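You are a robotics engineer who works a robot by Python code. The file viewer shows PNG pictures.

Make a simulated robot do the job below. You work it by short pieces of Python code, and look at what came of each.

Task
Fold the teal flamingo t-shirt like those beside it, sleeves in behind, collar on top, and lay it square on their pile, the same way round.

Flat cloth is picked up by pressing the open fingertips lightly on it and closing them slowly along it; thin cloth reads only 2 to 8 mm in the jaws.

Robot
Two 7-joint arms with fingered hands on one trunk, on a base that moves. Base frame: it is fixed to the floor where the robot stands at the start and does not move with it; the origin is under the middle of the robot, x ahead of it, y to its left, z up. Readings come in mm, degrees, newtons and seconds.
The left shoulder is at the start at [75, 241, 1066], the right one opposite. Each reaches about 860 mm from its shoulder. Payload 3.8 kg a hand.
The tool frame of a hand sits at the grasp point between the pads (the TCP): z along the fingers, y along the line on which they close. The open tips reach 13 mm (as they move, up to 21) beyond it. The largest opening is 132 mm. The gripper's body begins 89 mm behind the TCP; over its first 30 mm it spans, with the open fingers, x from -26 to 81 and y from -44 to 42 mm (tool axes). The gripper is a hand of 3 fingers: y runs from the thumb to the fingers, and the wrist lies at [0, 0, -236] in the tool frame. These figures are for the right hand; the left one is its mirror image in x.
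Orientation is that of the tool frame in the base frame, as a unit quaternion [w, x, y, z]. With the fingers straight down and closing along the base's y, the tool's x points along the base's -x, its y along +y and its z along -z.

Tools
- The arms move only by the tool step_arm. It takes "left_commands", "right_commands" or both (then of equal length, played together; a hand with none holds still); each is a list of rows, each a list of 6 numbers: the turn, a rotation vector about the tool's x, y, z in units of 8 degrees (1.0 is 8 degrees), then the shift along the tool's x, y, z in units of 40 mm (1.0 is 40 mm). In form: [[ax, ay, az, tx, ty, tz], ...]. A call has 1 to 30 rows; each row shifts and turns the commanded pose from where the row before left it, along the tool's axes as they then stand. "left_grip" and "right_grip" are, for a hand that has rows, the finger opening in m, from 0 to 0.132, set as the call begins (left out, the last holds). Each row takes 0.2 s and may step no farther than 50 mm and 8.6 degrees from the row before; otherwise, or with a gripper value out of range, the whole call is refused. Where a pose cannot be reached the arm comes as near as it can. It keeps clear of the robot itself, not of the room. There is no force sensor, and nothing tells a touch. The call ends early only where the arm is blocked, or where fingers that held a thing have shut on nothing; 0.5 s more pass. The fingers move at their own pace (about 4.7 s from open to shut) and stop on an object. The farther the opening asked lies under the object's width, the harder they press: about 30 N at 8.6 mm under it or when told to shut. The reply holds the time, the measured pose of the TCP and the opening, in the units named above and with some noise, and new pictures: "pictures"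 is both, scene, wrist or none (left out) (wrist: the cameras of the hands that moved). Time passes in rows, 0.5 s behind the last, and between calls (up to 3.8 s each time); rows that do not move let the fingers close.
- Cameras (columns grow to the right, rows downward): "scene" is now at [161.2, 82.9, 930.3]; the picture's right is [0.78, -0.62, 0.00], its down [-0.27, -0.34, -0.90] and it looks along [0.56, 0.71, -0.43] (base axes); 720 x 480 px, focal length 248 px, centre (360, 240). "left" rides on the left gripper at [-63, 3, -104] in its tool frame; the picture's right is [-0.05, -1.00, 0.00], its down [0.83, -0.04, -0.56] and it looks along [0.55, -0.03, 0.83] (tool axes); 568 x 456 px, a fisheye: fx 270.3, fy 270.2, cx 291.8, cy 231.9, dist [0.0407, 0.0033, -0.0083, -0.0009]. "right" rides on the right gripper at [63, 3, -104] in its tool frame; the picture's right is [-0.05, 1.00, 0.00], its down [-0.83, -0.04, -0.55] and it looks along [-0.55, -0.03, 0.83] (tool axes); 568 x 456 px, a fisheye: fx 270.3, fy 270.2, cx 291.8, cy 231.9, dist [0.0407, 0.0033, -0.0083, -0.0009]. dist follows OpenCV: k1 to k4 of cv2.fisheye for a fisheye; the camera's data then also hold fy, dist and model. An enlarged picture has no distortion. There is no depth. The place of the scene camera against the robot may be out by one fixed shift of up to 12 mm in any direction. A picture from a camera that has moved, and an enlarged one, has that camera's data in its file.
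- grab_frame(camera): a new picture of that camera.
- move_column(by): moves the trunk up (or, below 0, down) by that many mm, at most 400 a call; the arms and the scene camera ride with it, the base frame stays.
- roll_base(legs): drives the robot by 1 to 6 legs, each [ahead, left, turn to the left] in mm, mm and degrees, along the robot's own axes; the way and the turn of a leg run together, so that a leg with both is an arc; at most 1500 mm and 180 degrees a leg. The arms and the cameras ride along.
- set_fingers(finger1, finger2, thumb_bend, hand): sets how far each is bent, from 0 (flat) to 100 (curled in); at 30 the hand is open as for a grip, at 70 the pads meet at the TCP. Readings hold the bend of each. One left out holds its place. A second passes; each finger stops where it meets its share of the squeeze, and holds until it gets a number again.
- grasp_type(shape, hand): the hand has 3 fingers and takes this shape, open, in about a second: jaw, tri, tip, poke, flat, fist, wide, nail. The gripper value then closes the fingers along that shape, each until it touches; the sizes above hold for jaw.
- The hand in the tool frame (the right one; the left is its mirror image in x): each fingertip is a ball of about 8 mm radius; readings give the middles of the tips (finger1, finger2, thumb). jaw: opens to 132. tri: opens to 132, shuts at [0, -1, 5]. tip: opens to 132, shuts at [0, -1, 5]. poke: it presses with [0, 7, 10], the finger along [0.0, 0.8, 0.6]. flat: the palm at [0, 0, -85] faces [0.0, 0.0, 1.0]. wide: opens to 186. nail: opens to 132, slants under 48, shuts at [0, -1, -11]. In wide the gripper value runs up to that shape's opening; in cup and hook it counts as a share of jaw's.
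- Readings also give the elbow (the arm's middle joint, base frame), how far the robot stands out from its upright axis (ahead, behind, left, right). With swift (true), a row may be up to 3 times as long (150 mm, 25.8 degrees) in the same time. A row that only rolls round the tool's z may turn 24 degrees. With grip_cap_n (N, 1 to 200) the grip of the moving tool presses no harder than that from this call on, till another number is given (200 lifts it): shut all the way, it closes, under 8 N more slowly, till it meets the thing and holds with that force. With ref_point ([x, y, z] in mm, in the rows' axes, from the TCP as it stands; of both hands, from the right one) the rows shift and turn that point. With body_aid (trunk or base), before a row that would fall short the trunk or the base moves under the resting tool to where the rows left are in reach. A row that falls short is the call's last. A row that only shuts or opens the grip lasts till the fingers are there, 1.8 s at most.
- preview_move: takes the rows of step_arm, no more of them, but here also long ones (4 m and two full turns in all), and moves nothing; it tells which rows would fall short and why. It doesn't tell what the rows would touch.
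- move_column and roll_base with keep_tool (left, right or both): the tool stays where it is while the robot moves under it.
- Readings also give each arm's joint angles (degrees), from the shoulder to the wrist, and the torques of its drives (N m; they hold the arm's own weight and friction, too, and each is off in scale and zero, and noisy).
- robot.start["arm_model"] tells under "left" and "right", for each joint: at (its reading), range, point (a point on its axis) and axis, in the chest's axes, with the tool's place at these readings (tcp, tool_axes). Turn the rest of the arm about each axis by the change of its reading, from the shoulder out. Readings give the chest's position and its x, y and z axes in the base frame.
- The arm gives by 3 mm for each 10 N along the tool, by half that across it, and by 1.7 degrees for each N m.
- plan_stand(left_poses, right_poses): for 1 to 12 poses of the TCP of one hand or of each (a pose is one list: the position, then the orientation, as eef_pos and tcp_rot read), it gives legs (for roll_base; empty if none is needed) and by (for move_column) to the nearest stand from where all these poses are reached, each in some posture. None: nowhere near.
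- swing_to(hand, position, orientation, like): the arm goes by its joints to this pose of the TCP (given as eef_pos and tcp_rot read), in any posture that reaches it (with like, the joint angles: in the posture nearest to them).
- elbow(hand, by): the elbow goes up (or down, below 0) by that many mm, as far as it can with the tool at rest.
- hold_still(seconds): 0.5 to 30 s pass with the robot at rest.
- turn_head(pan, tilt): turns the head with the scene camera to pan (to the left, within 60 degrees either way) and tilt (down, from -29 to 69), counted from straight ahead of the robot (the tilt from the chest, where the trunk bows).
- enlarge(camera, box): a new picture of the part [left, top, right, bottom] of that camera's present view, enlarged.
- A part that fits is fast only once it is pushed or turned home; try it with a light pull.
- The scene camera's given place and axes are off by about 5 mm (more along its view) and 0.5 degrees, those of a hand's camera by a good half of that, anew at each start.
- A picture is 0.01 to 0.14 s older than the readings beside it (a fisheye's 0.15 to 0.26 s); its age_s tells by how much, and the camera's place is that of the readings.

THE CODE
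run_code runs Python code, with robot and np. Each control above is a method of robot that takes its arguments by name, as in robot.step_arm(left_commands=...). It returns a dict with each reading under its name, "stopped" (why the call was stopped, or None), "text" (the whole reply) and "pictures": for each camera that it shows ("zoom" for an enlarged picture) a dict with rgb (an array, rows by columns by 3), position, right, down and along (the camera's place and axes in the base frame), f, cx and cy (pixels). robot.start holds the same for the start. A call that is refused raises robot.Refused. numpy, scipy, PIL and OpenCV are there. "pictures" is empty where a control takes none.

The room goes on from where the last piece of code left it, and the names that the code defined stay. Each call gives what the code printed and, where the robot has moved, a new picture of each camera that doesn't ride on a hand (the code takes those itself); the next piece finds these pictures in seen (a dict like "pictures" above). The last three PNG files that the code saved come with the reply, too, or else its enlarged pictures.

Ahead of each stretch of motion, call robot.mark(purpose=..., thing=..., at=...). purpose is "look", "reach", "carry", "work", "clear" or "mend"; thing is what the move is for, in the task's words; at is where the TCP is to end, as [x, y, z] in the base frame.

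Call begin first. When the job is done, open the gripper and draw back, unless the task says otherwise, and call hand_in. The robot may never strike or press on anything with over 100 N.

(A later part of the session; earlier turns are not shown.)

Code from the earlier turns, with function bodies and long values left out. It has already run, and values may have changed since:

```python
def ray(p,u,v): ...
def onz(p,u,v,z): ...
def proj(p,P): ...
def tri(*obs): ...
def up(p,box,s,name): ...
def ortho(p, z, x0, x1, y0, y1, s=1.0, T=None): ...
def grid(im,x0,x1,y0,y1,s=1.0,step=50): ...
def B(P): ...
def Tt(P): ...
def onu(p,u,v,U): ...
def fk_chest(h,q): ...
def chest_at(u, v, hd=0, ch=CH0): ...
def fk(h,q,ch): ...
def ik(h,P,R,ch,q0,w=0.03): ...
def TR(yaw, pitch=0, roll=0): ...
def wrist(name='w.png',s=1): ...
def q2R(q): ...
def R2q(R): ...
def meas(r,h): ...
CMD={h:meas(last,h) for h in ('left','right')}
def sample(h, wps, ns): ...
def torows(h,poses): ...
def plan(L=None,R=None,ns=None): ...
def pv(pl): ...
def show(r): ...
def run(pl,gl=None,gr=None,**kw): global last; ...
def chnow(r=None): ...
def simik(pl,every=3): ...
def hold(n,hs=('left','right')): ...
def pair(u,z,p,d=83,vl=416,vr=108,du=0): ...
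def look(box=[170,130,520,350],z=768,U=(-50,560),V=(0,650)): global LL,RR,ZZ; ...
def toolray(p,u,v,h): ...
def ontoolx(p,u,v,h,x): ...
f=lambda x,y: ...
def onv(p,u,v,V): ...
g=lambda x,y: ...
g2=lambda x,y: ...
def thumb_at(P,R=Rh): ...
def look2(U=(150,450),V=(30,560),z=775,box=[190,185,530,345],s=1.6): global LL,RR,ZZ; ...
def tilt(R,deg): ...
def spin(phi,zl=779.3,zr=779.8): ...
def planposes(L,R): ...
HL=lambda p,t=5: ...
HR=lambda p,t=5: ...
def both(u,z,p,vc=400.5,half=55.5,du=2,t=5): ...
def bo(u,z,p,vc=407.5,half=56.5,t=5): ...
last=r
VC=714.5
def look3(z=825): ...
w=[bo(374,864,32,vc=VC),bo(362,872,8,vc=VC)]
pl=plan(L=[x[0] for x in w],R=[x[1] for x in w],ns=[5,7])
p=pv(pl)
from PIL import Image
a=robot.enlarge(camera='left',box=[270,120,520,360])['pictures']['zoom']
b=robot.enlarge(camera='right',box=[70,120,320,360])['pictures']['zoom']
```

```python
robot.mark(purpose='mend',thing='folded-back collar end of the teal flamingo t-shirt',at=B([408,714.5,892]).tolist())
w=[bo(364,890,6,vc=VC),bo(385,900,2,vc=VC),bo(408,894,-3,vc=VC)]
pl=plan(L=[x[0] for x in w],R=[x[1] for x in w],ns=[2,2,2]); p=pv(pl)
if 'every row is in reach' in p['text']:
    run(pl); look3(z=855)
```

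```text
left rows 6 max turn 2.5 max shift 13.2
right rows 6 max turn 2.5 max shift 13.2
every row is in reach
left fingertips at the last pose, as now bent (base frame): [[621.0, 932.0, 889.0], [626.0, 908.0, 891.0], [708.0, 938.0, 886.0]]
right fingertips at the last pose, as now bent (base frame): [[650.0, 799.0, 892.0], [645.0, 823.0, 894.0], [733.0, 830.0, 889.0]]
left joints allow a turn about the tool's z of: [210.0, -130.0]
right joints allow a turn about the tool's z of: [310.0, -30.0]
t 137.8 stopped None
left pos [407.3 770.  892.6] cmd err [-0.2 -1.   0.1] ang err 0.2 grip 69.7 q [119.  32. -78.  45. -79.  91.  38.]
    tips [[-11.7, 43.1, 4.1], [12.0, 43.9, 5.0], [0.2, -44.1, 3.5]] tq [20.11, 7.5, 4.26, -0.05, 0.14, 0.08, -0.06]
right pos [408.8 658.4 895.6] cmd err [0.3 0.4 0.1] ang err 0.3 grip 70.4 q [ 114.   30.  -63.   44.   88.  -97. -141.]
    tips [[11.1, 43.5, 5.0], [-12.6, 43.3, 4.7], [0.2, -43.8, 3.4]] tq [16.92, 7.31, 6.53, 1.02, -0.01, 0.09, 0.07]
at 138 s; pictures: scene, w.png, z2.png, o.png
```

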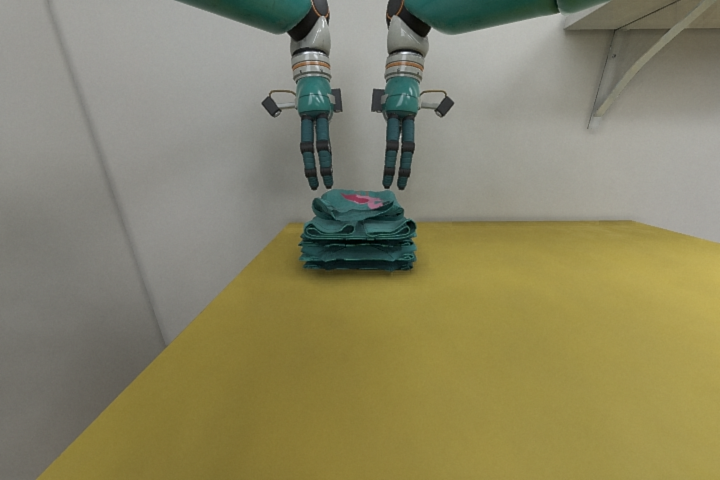

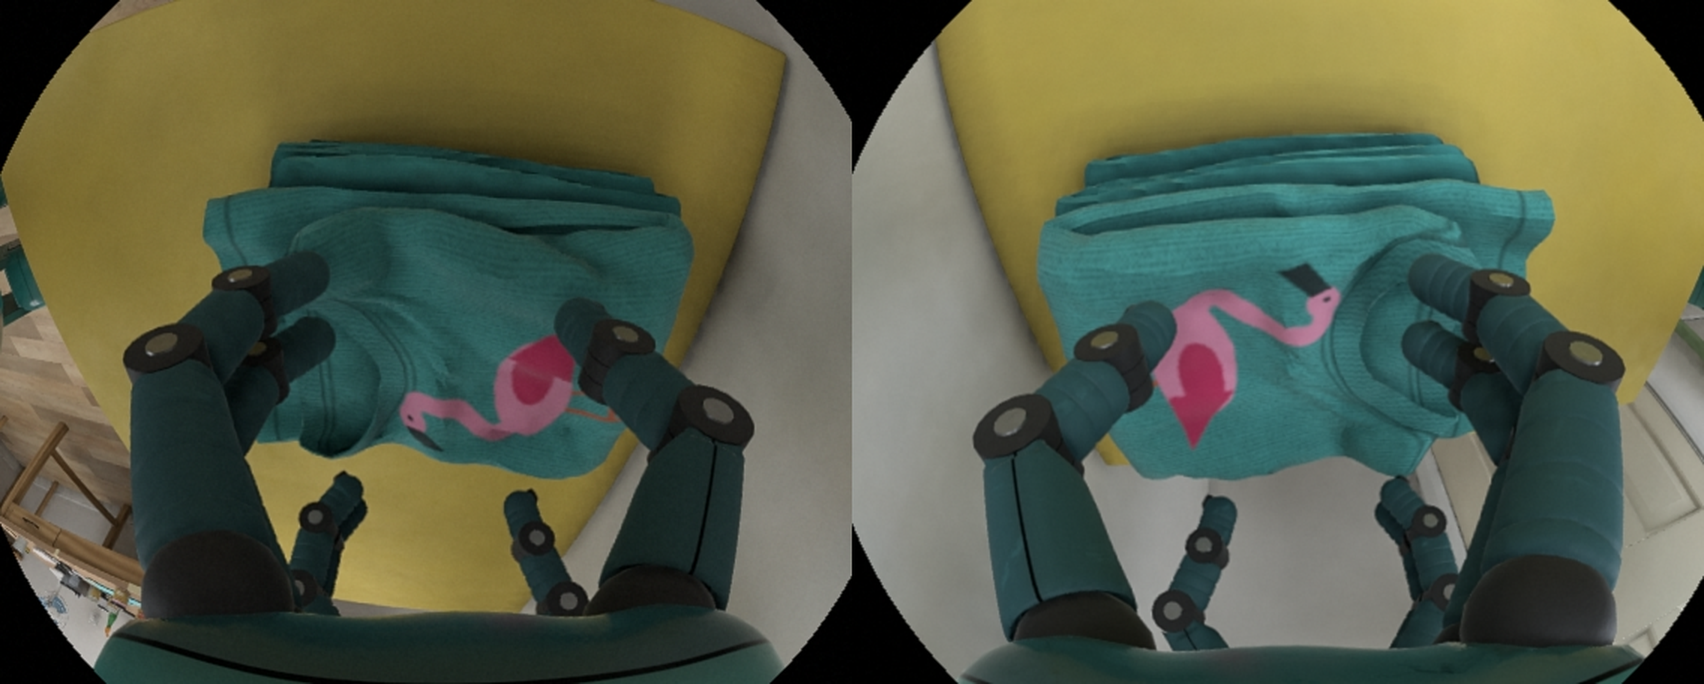

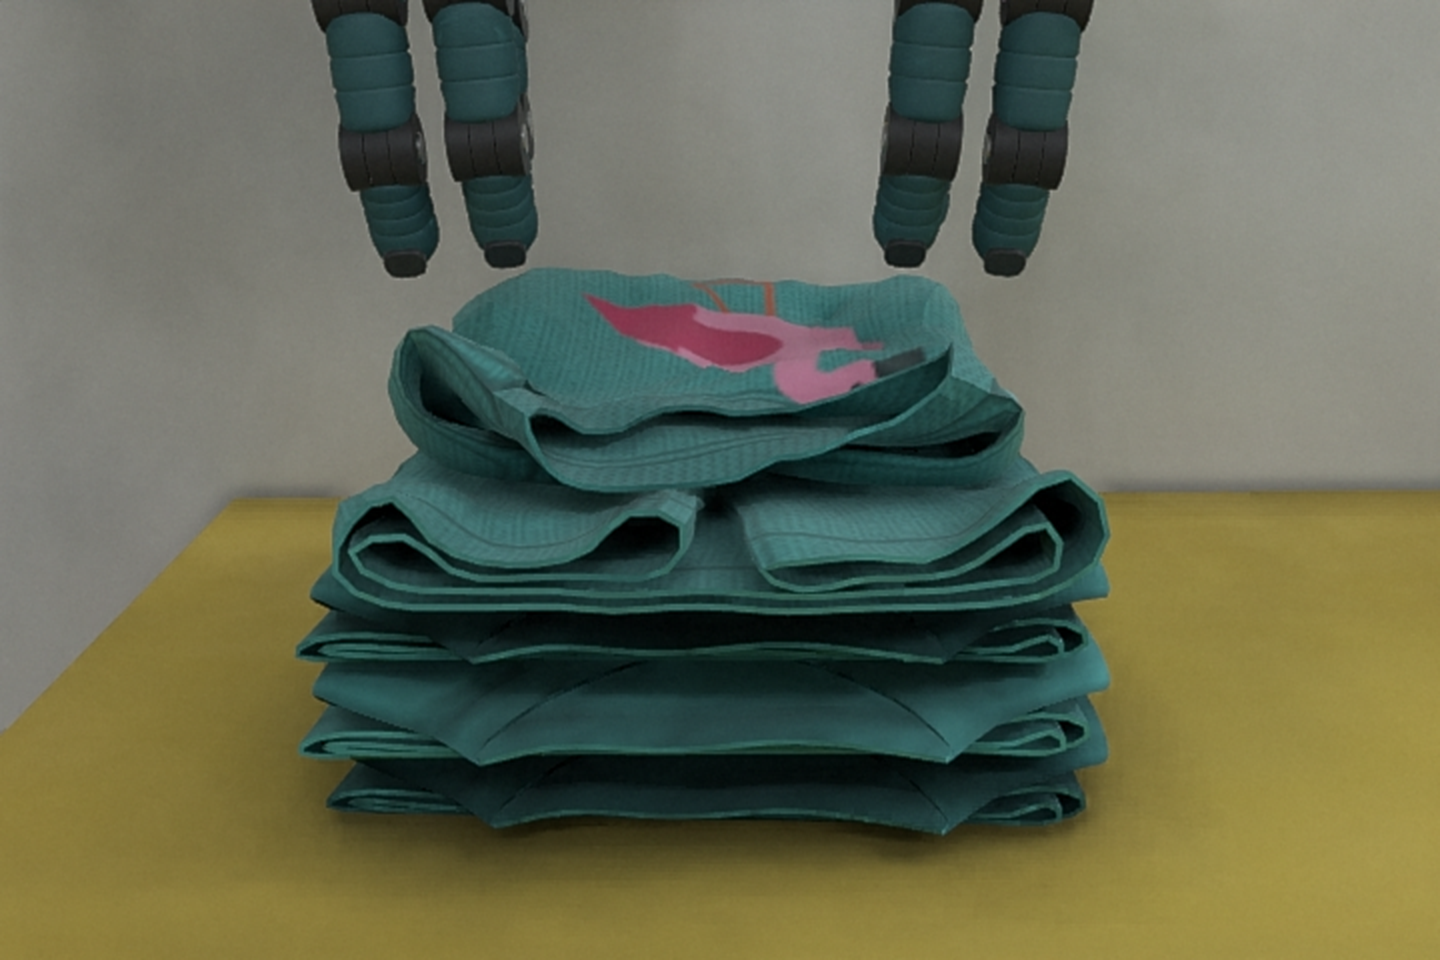

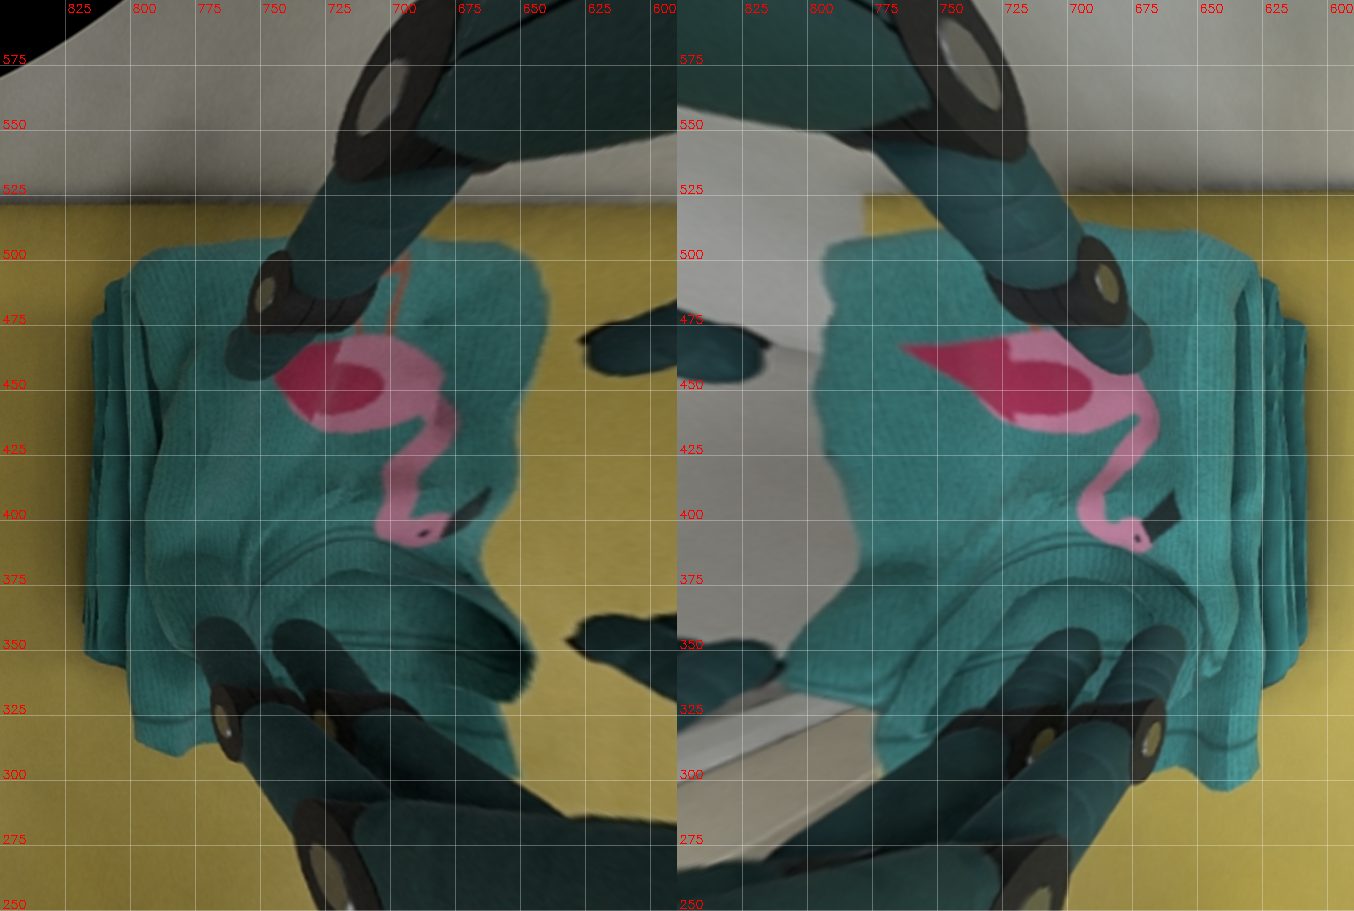

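```python
LL,RR=wrist(s=1.5)
a=robot.enlarge(camera='left',box=[110,80,480,330])['pictures']['zoom']
b=robot.enlarge(camera='right',box=[110,80,480,330])['pictures']['zoom']
ZZ=robot.enlarge(camera='scene',box=[285,175,435,275])['pictures']['zoom']
Image.fromarray(a['rgb']).resize((a['rgb'].shape[1]*2,a['rgb'].shape[0]*2),Image.LANCZOS).save('a.png'); Image.fromarray(b['rgb']).resize((b['rgb'].shape[1]*2,b['rgb'].shape[0]*2),Image.LANCZOS).save('b.png')
Image.fromarray(ZZ['rgb']).resize((1440,960),Image.LANCZOS).save('z2.png')
print(a['rgb'].shape,b['rgb'].shape,ZZ['rgb'].shape)
print(Tt(ZZ['position']),Tt(a['position']),Tt(b['position']))
```

```text
(568, 568, 3) (568, 568, 3) (480, 720, 3)
[-36.6 713.4 942.8] [410.2 841.3 990.5] [411.2 585.6 993. ]
at 138 s; pictures: a.png, b.png, z2.png
```

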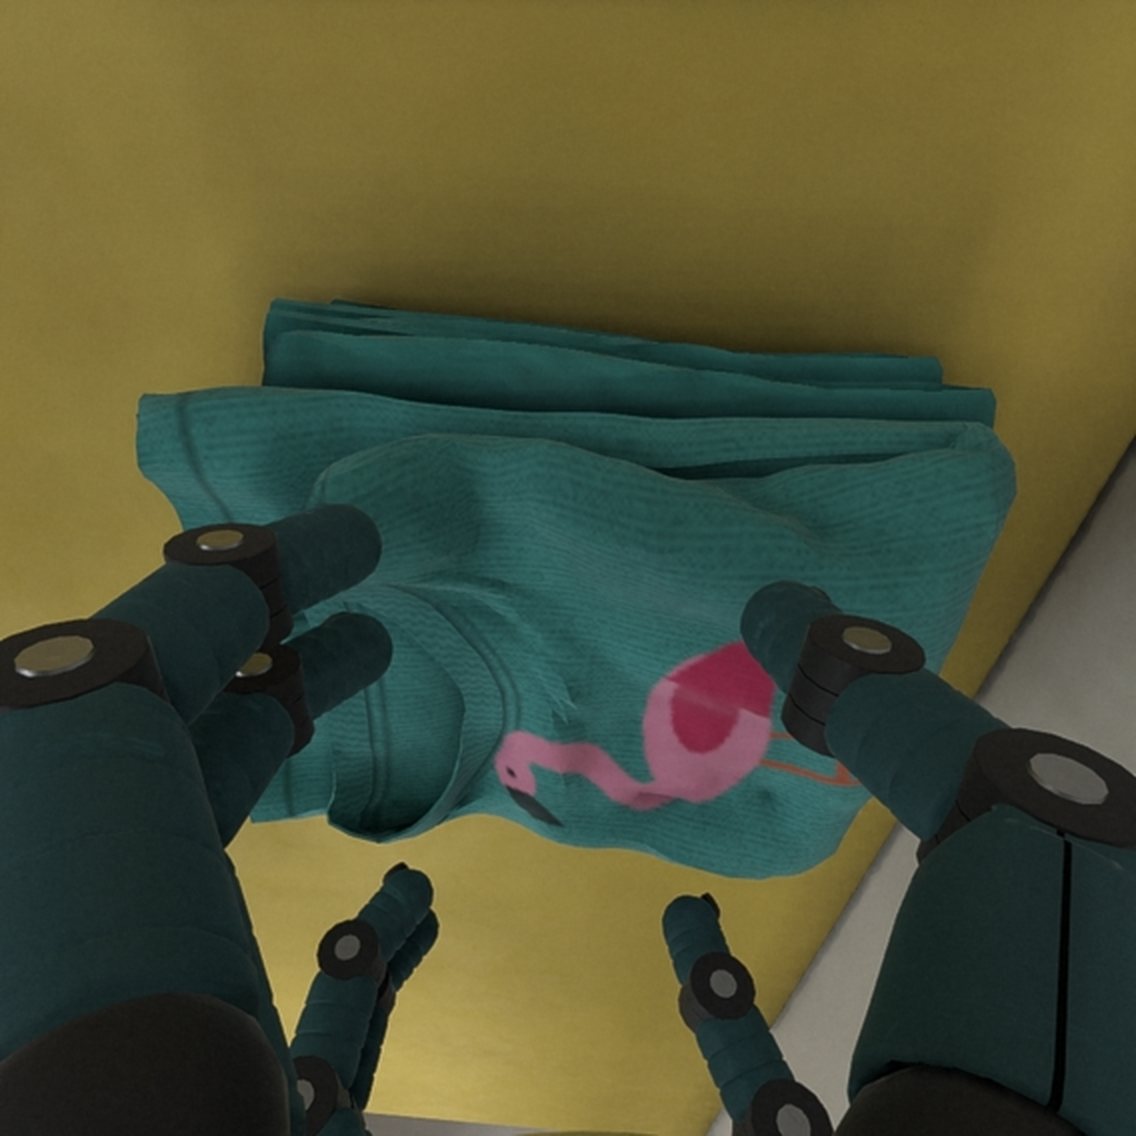

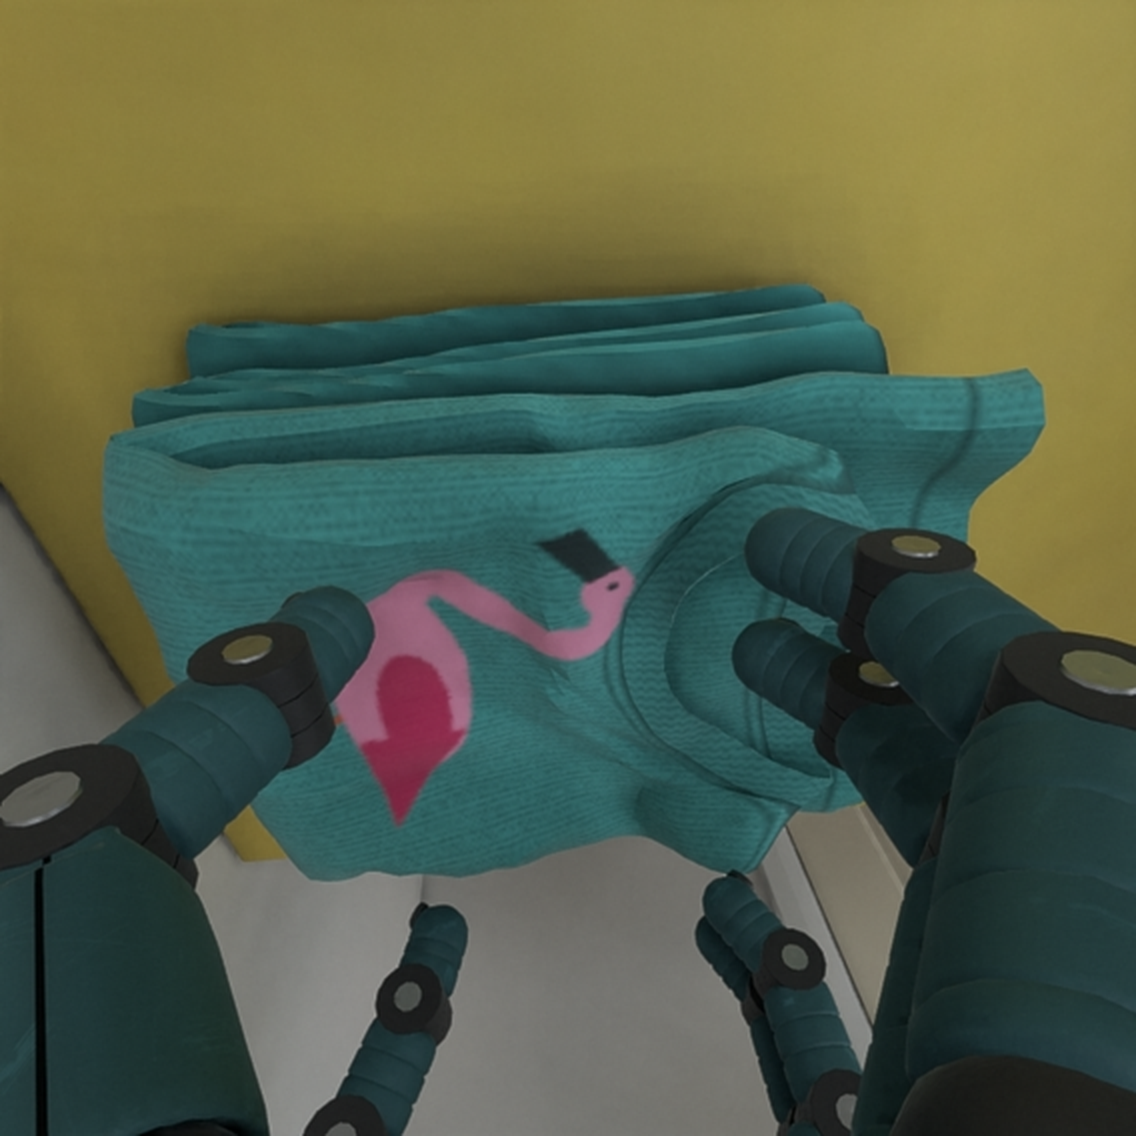

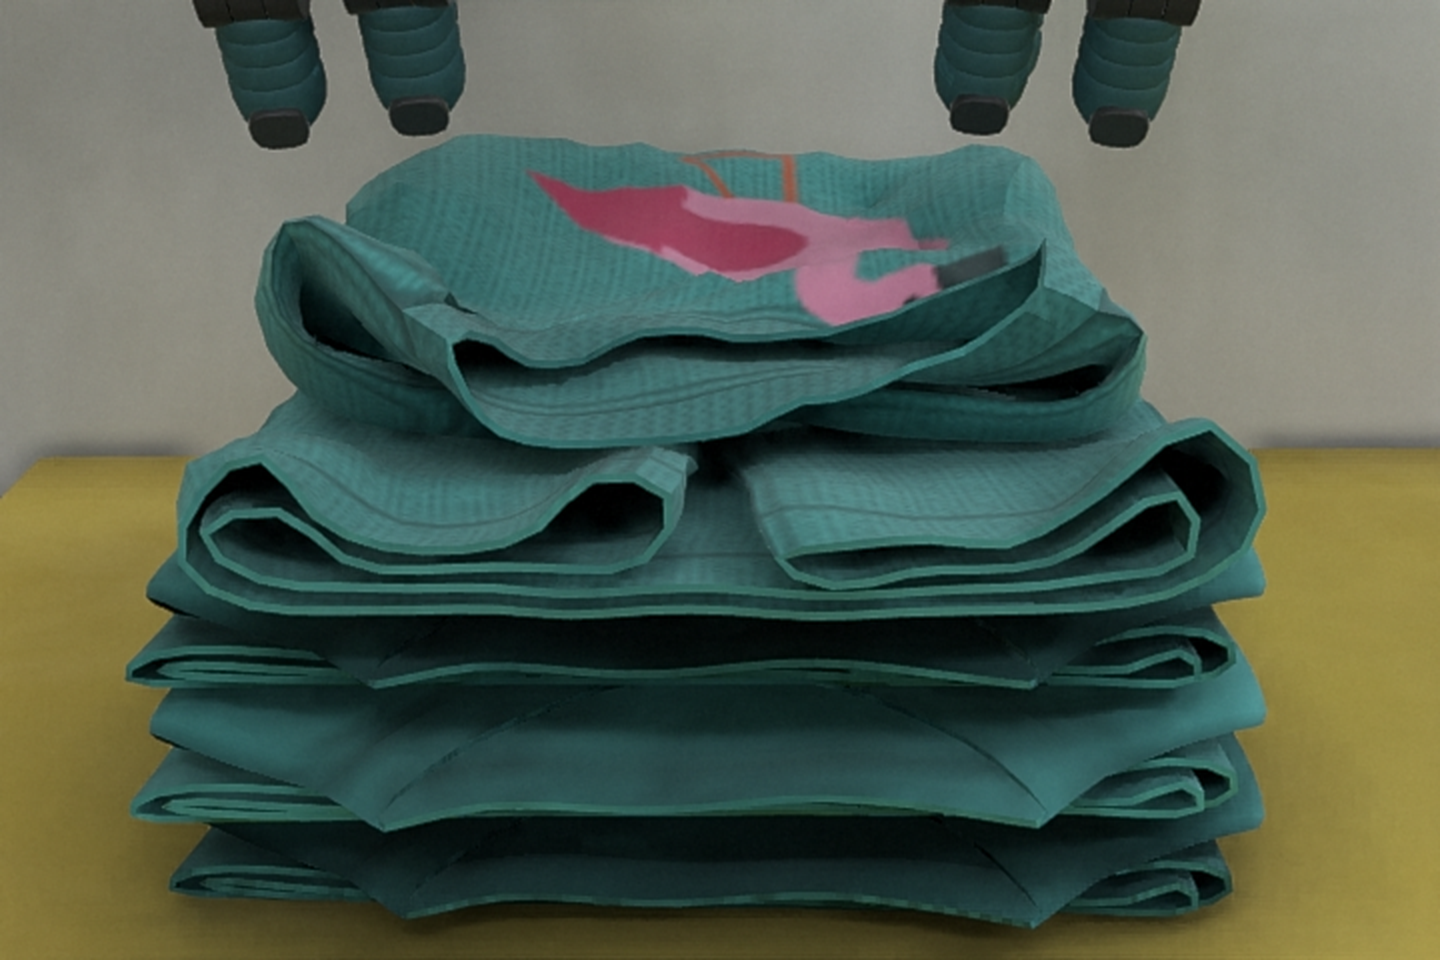

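```python
def T3(name,*obs):
    X,e=tri(*[(p,u/2,v/2) for p,u,v in obs]); print(name,np.round(Tt(X)),e); return Tt(X)
T3('hem L top',(a,138,450),(ZZ,262,452))
T3('hem L side',(a,143,396),(ZZ,185,500))
T3('hem R side',(b,1028,370),(ZZ,1263,480))
T3('hem R top',(b,1043,422),(ZZ,1205,420))
T3('neck R',(a,378,838),(ZZ,1043,243))
T3('neck R b',(b,772,487),(ZZ,1043,243))
T3('neck R ab',(b,772,487),(a,378,838))
T3('back neck R',(a,330,820),(ZZ,968,352))
T3('neck L',(b,833,778),(ZZ,455,345))
T3('sh L',(b,745,872),(ZZ,305,218))
T3('sh R',(b,838,455),(ZZ,1140,335))
T3('eye',(a,512,772),(b,613,586))
T3('beak',(a,563,825),(b,540,543))
T3('tail',(b,400,824),(ZZ,528,172))
T3('collar front',(a,466,712),(b,667,655))
for nm,p,u,v in (('far L corner',a,985,428),('far L top',a,1015,490),('far R corner',b,112,437),('far R top',b,105,520)):
    for z in (825,845,865): print(nm,z,np.round(Tt(onz(p,u/2,v/2,z))))
for nm,p,u,v in (('pile far L',a,992,392),('pile far R',b,135,395),('pile near L',a,275,335),('pile near R',b,870,325)):
    for z in (800,815): print(nm,z,np.round(Tt(onz(p,u/2,v/2,z))))
```

```text
hem L top [304. 782. 846.] [0.1, 0.1]
hem L side [305. 793. 839.] [1.0, 1.0]
hem R side [296. 633. 844.] [2.7, 2.7]
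hem R top [295. 642. 853.] [3.0, 3.0]
neck R [353. 662. 867.] [1.0, 1.0]
neck R b [359. 653. 864.] [7.7, 7.7]
neck R ab [352. 649. 856.] [3.8, 3.8]
back neck R [336. 671. 859.] [6.4, 6.4]
neck L [318. 754. 859.] [0.9, 0.9]
sh L [348. 782. 873.] [0.1, 0.1]
sh R [341. 645. 855.] [2.0, 2.0]
eye [393. 678. 848.] [1.7, 1.7]
beak [412. 660. 854.] [1.5, 1.5]
tail [463. 755. 862.] [0.1, 0.1]
collar front [378. 704. 847.] [2.6, 2.6]
far L corner 825 [511. 793. 825.]
far L corner 845 [498. 799. 845.]
far L corner 865 [486. 805. 865.]
far L top 825 [525. 778. 825.]
far L top 845 [512. 786. 845.]
far L top 865 [498. 793. 865.]
far R corner 825 [518. 637. 825.]
far R corner 845 [505. 631. 845.]
far R corner 865 [492. 625. 865.]
far R top 825 [531. 659. 825.]
far R top 845 [516. 650. 845.]
far R top 865 [502. 642. 865.]
pile far L 800 [523. 796. 800.]
pile far L 815 [514. 799. 815.]
pile far R 800 [522. 634. 800.]
pile far R 815 [513. 630. 815.]
pile near L 800 [323. 799. 800.]
pile near L 815 [330. 802. 815.]
pile near R 800 [313. 628. 800.]
pile near R 815 [321. 625. 815.]
at 138 s; pictures: none, as the robot has not moved
```

```python
robot.mark(purpose='work',thing='collar and shoulders of the teal flamingo t-shirt (smooth flat)',at=B([327,714.5,865]).tolist())
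w=[bo(372,892,-8,vc=VC),bo(352,874,-10,vc=VC),bo(342,865,-10,vc=VC),bo(327,865,-10,vc=VC)]
pl=plan(L=[x[0] for x in w],R=[x[1] for x in w],ns=[2,2,2,3]); p=pv(pl)
if 'every row is in reach' in p['text']:
    run(pl); look3(z=850)
```

```text
left rows 9 max turn 2.5 max shift 20.3
right rows 9 max turn 2.5 max shift 20.3
every row is in reach
left fingertips at the last pose, as now bent (base frame): [[542.0, 915.0, 865.0], [547.0, 892.0, 867.0], [628.0, 920.0, 852.0]]
right fingertips at the last pose, as now bent (base frame): [[571.0, 782.0, 868.0], [566.0, 806.0, 870.0], [652.0, 813.0, 855.0]]
left joints allow a turn about the tool's z of: [220.0, -120.0]
right joints allow a turn about the tool's z of: [300.0, -40.0]
t 140.0 stopped None
left pos [326.4 770.6 863.9] cmd err [-0.1 -0.4  0.4] ang err 0.3 grip 69.7 q [114.  41. -77.  70. -76.  91.  53.]
    tips [[-11.7, 43.1, 4.1], [12.0, 43.9, 5.0], [0.2, -44.1, 3.5]] tq [18.04, 6.84, 5.83, -0.39, 0.39, 0.18, -0.11]
right pos [328.  659.  866.7] cmd err [0.5 1.  0.2] ang err 0.3 grip 70.4 q [ 107.   38.  -63.   68.   94.  -99. -126.]
    tips [[11.1, 43.5, 5.0], [-12.6, 43.3, 4.7], [0.2, -43.8, 3.4]] tq [15.27, 7.2, 9.03, 0.86, 0.36, -0.1, 0.02]
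at 140 s; pictures: scene, w.png, z2.png, o.png
```

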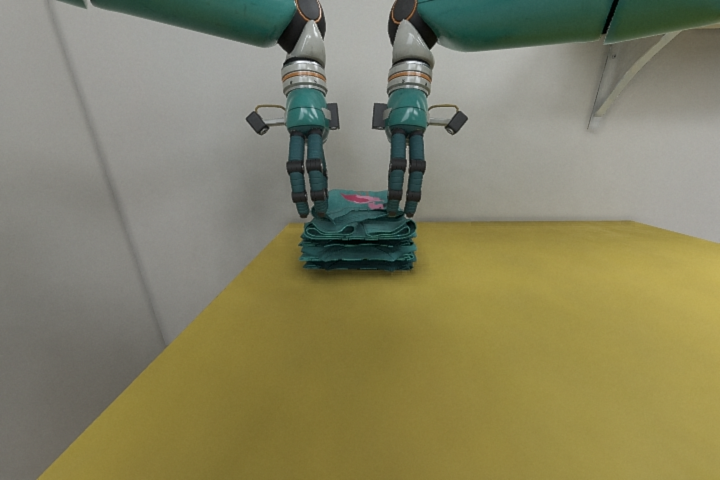

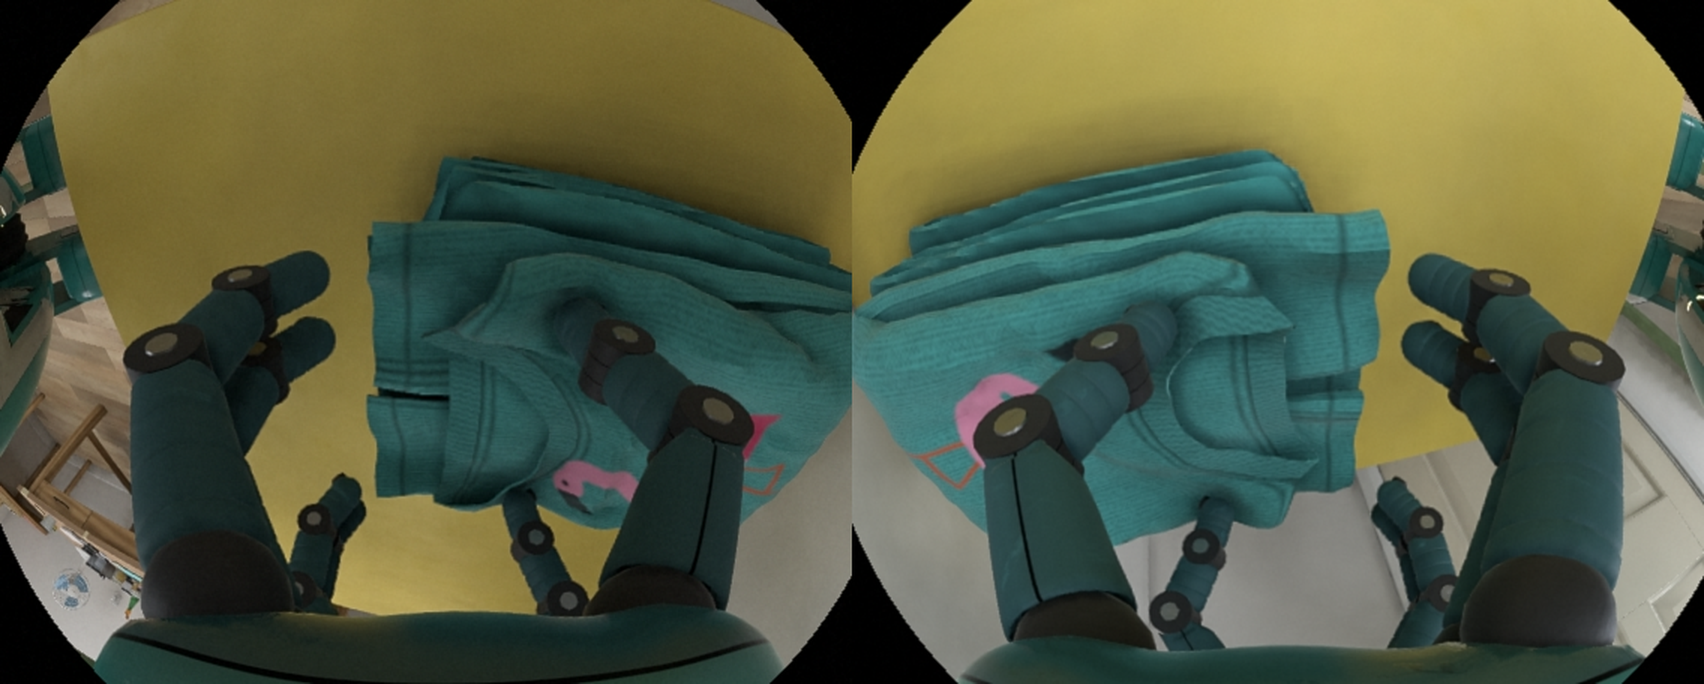

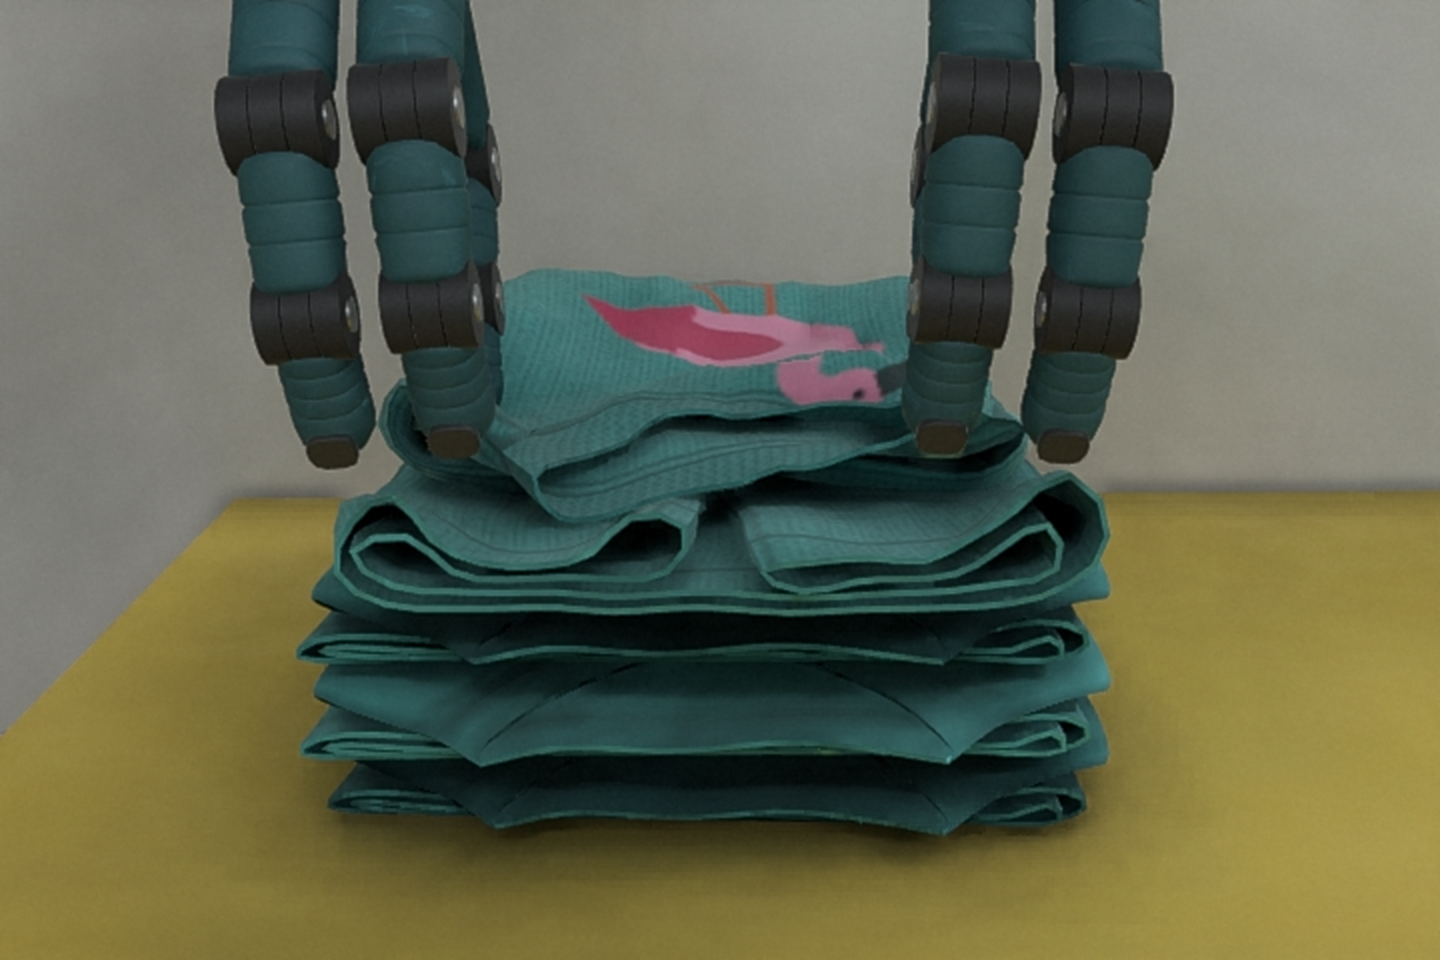

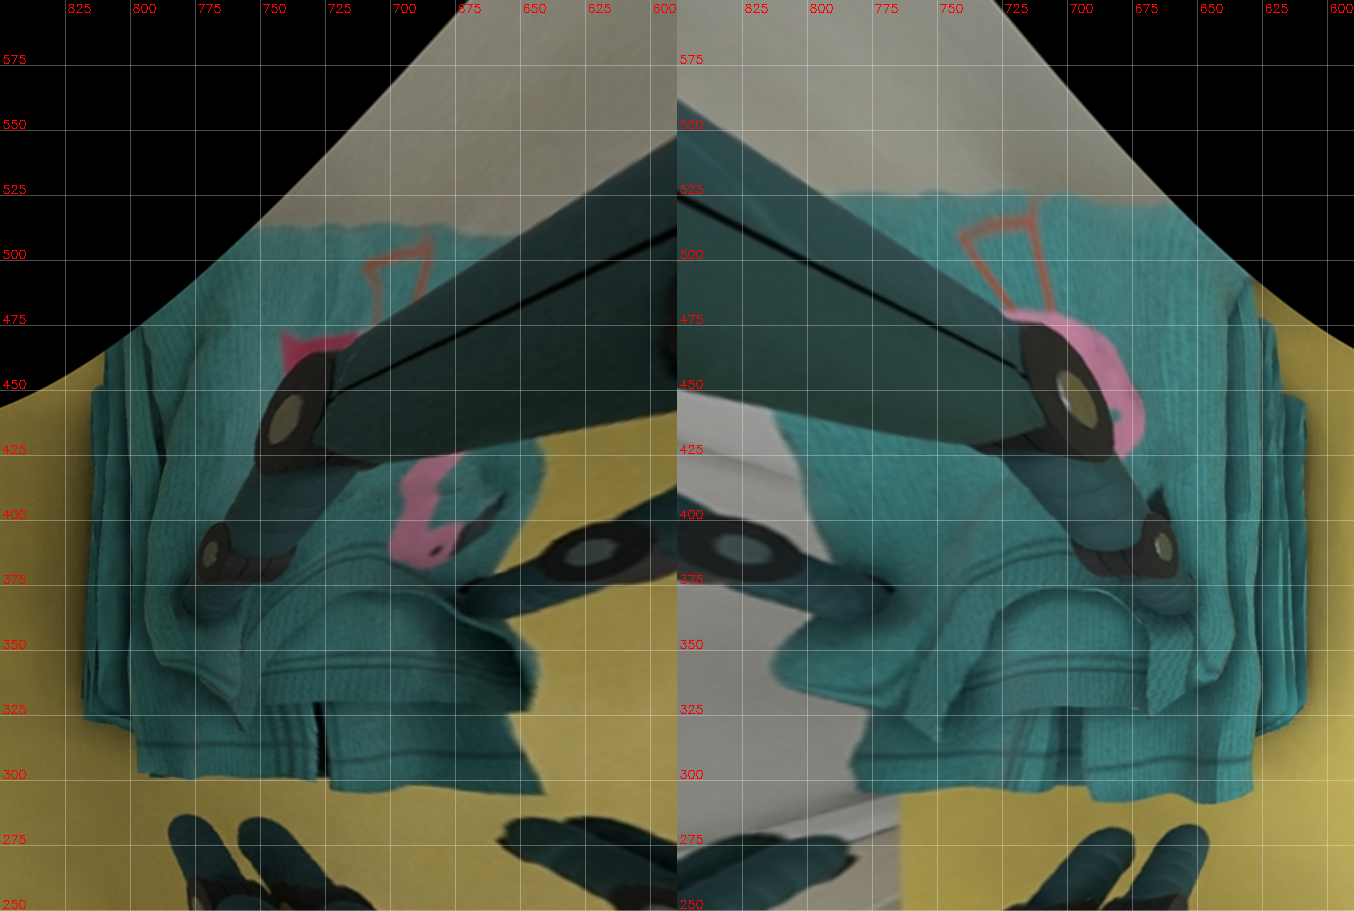

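```python
robot.mark(purpose='work',thing='collar and shoulders of the teal flamingo t-shirt (smooth flat)',at=B([312,714.5,860]).tolist())
w=[bo(324,860.5,-10,vc=VC),bo(312,860,-10,vc=VC)]
pl=plan(L=[x[0] for x in w],R=[x[1] for x in w],ns=[1,3]); p=pv(pl)
if 'every row is in reach' in p['text']:
    run(pl); look3(z=850)
```

```text
left rows 4 max turn 0.0 max shift 5.4
right rows 4 max turn 0.0 max shift 5.4
every row is in reach
left fingertips at the last pose, as now bent (base frame): [[527.0, 912.0, 860.0], [532.0, 889.0, 863.0], [614.0, 917.0, 847.0]]
right fingertips at the last pose, as now bent (base frame): [[556.0, 779.0, 863.0], [551.0, 803.0, 865.0], [638.0, 810.0, 850.0]]
left joints allow a turn about the tool's z of: [220.0, -120.0]
right joints allow a turn about the tool's z of: [300.0, -40.0]
t 141.2 stopped None
left pos [311.9 770.4 859. ] cmd err [ 0.4 -0.6  0.5] ang err 0.3 grip 69.7 q [113.  43. -77.  74. -76.  90.  56.]
    tips [[-11.7, 43.1, 4.1], [12.0, 43.9, 5.0], [0.2, -44.1, 3.5]] tq [17.77, 6.42, 5.95, -0.4, 0.41, 0.25, -0.14]
right pos [312.4 658.7 861.8] cmd err [-0.1  0.7  0.3] ang err 0.1 grip 70.4 q [ 105.   40.  -62.   74.   94.  -98. -123.]
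    tips [[11.1, 43.5, 5.0], [-12.6, 43.3, 4.7], [0.2, -43.8, 3.4]] tq [15.11, 7.11, 9.19, 1.09, 0.33, -0.1, -0.01]
at 142 s; pictures: scene, w.png, z2.png, o.png
```

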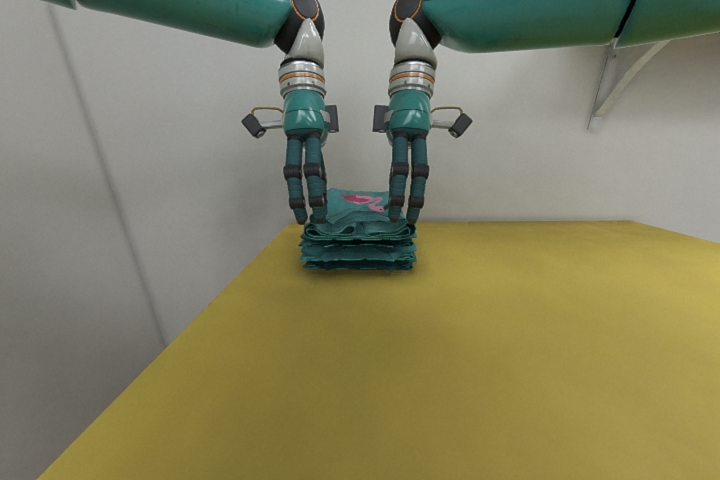

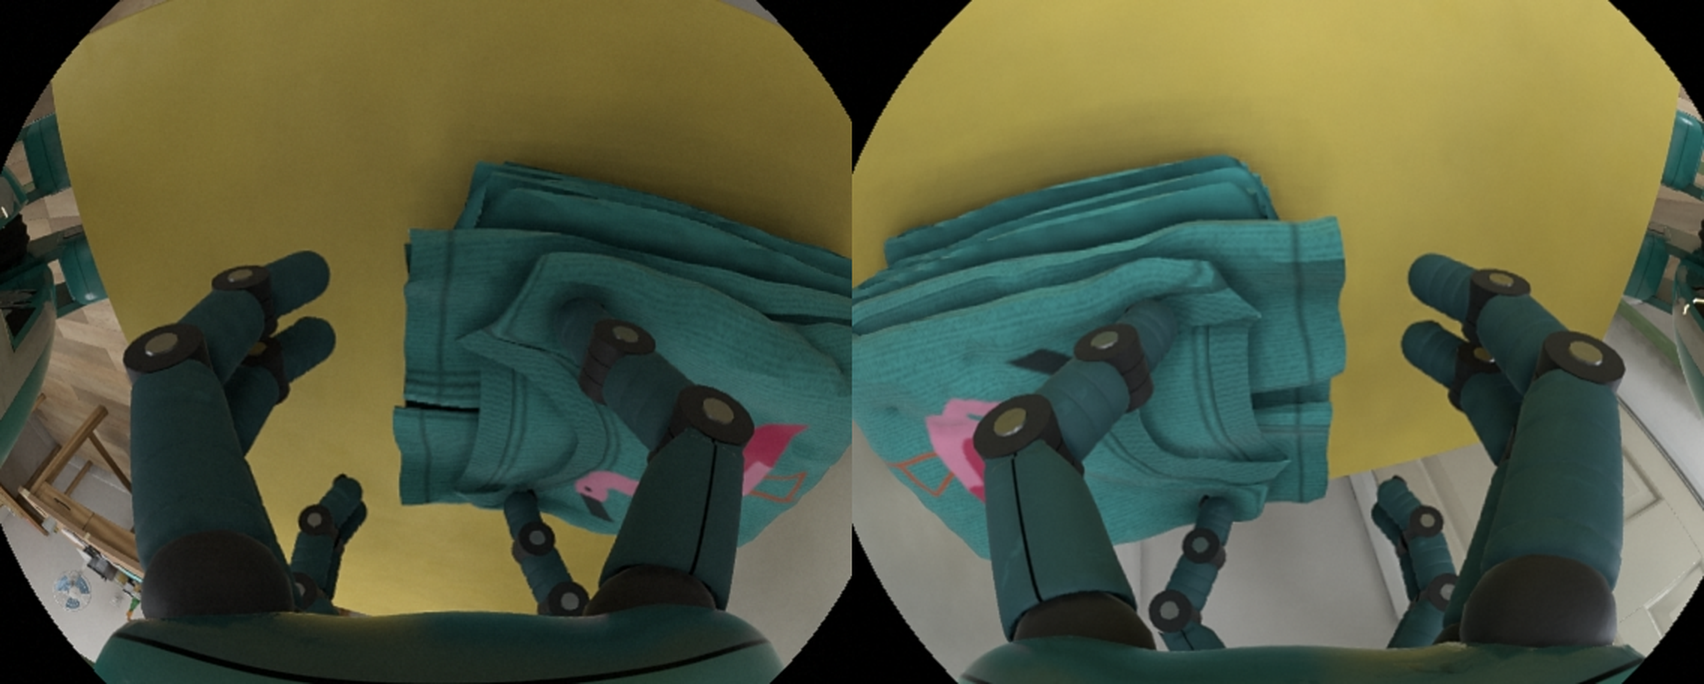

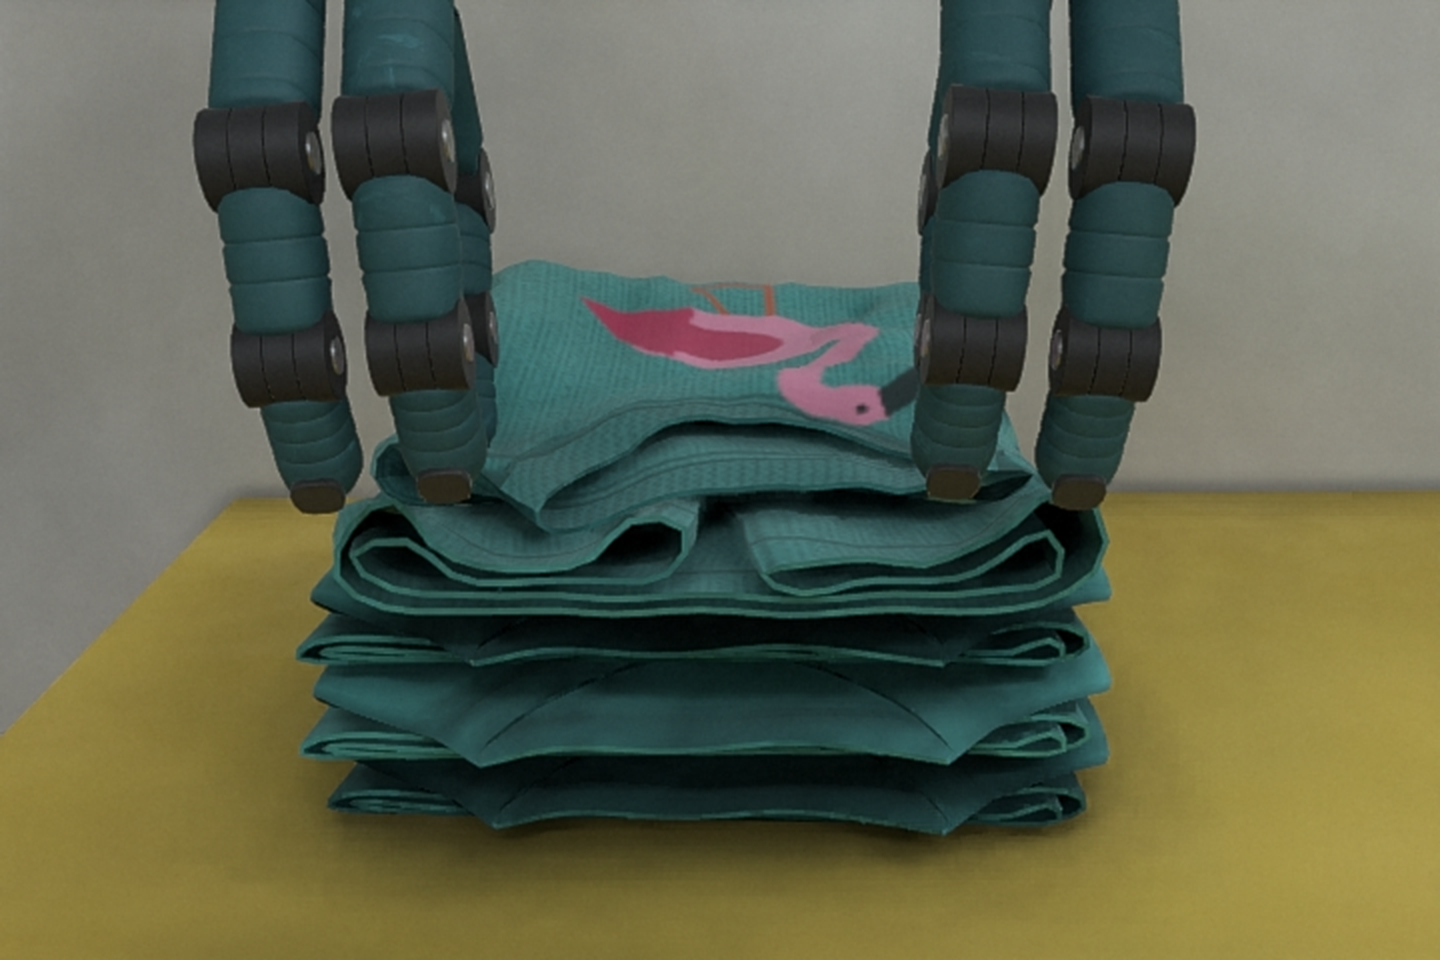

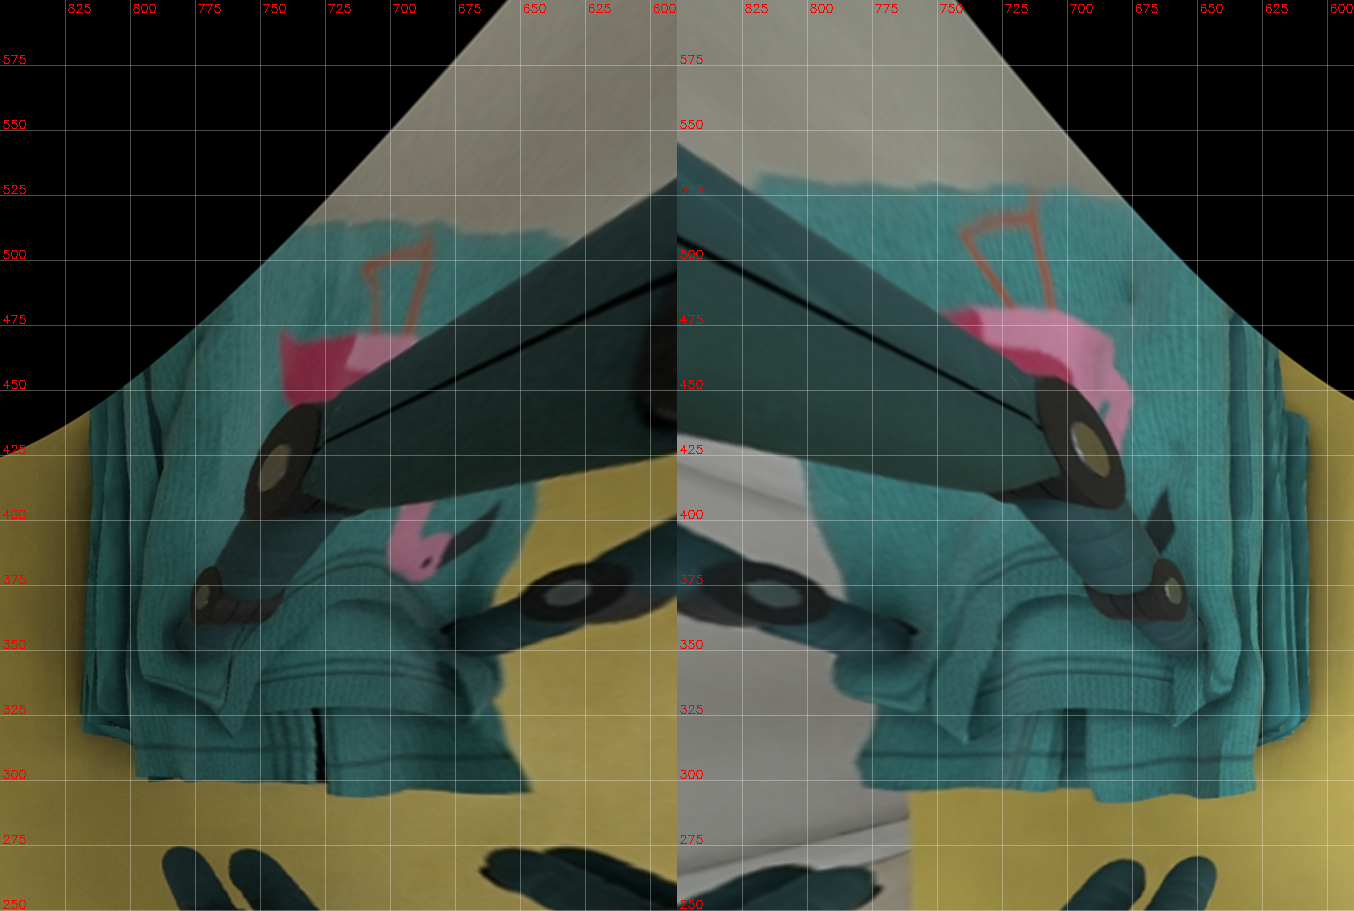

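```python
robot.mark(purpose='work',thing='collar and shoulders of the teal flamingo t-shirt (draw over the hem)',at=B([300,714.5,855.5]).tolist())
w=[bo(311,856,-10,vc=VC),bo(300,855.5,-10,vc=VC)]
pl=plan(L=[x[0] for x in w],R=[x[1] for x in w],ns=[1,3]); p=pv(pl)
if 'every row is in reach' in p['text']:
    run(pl); look3(z=845)
```

```text
left rows 4 max turn 0.0 max shift 5.1
right rows 4 max turn 0.0 max shift 5.1
every row is in reach
left fingertips at the last pose, as now bent (base frame): [[515.0, 910.0, 856.0], [520.0, 886.0, 858.0], [602.0, 915.0, 843.0]]
right fingertips at the last pose, as now bent (base frame): [[545.0, 777.0, 859.0], [540.0, 800.0, 861.0], [626.0, 808.0, 846.0]]
left joints allow a turn about the tool's z of: [230.0, -120.0]
right joints allow a turn about the tool's z of: [290.0, -50.0]
t 143.3 stopped None
left pos [299.7 770.2 854.6] cmd err [ 0.2 -0.8  0.6] ang err 0.3 grip 69.7 q [112.  44. -77.  78. -76.  89.  58.]
    tips [[-11.7, 43.1, 4.1], [12.0, 43.9, 5.0], [0.2, -44.1, 3.5]] tq [17.13, 6.58, 5.86, 0.14, 0.36, 0.11, -0.06]
right pos [301.3 658.4 857.5] cmd err [0.8 0.4 0.5] ang err 0.2 grip 70.4 q [ 104.   41.  -62.   78.   94.  -98. -121.]
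    tips [[11.1, 43.5, 5.0], [-12.6, 43.3, 4.7], [0.2, -43.8, 3.4]] tq [15.12, 6.45, 8.97, 0.4, 0.35, -0.11, -0.02]
at 144 s; pictures: scene, w.png, z2.png, o.png
```

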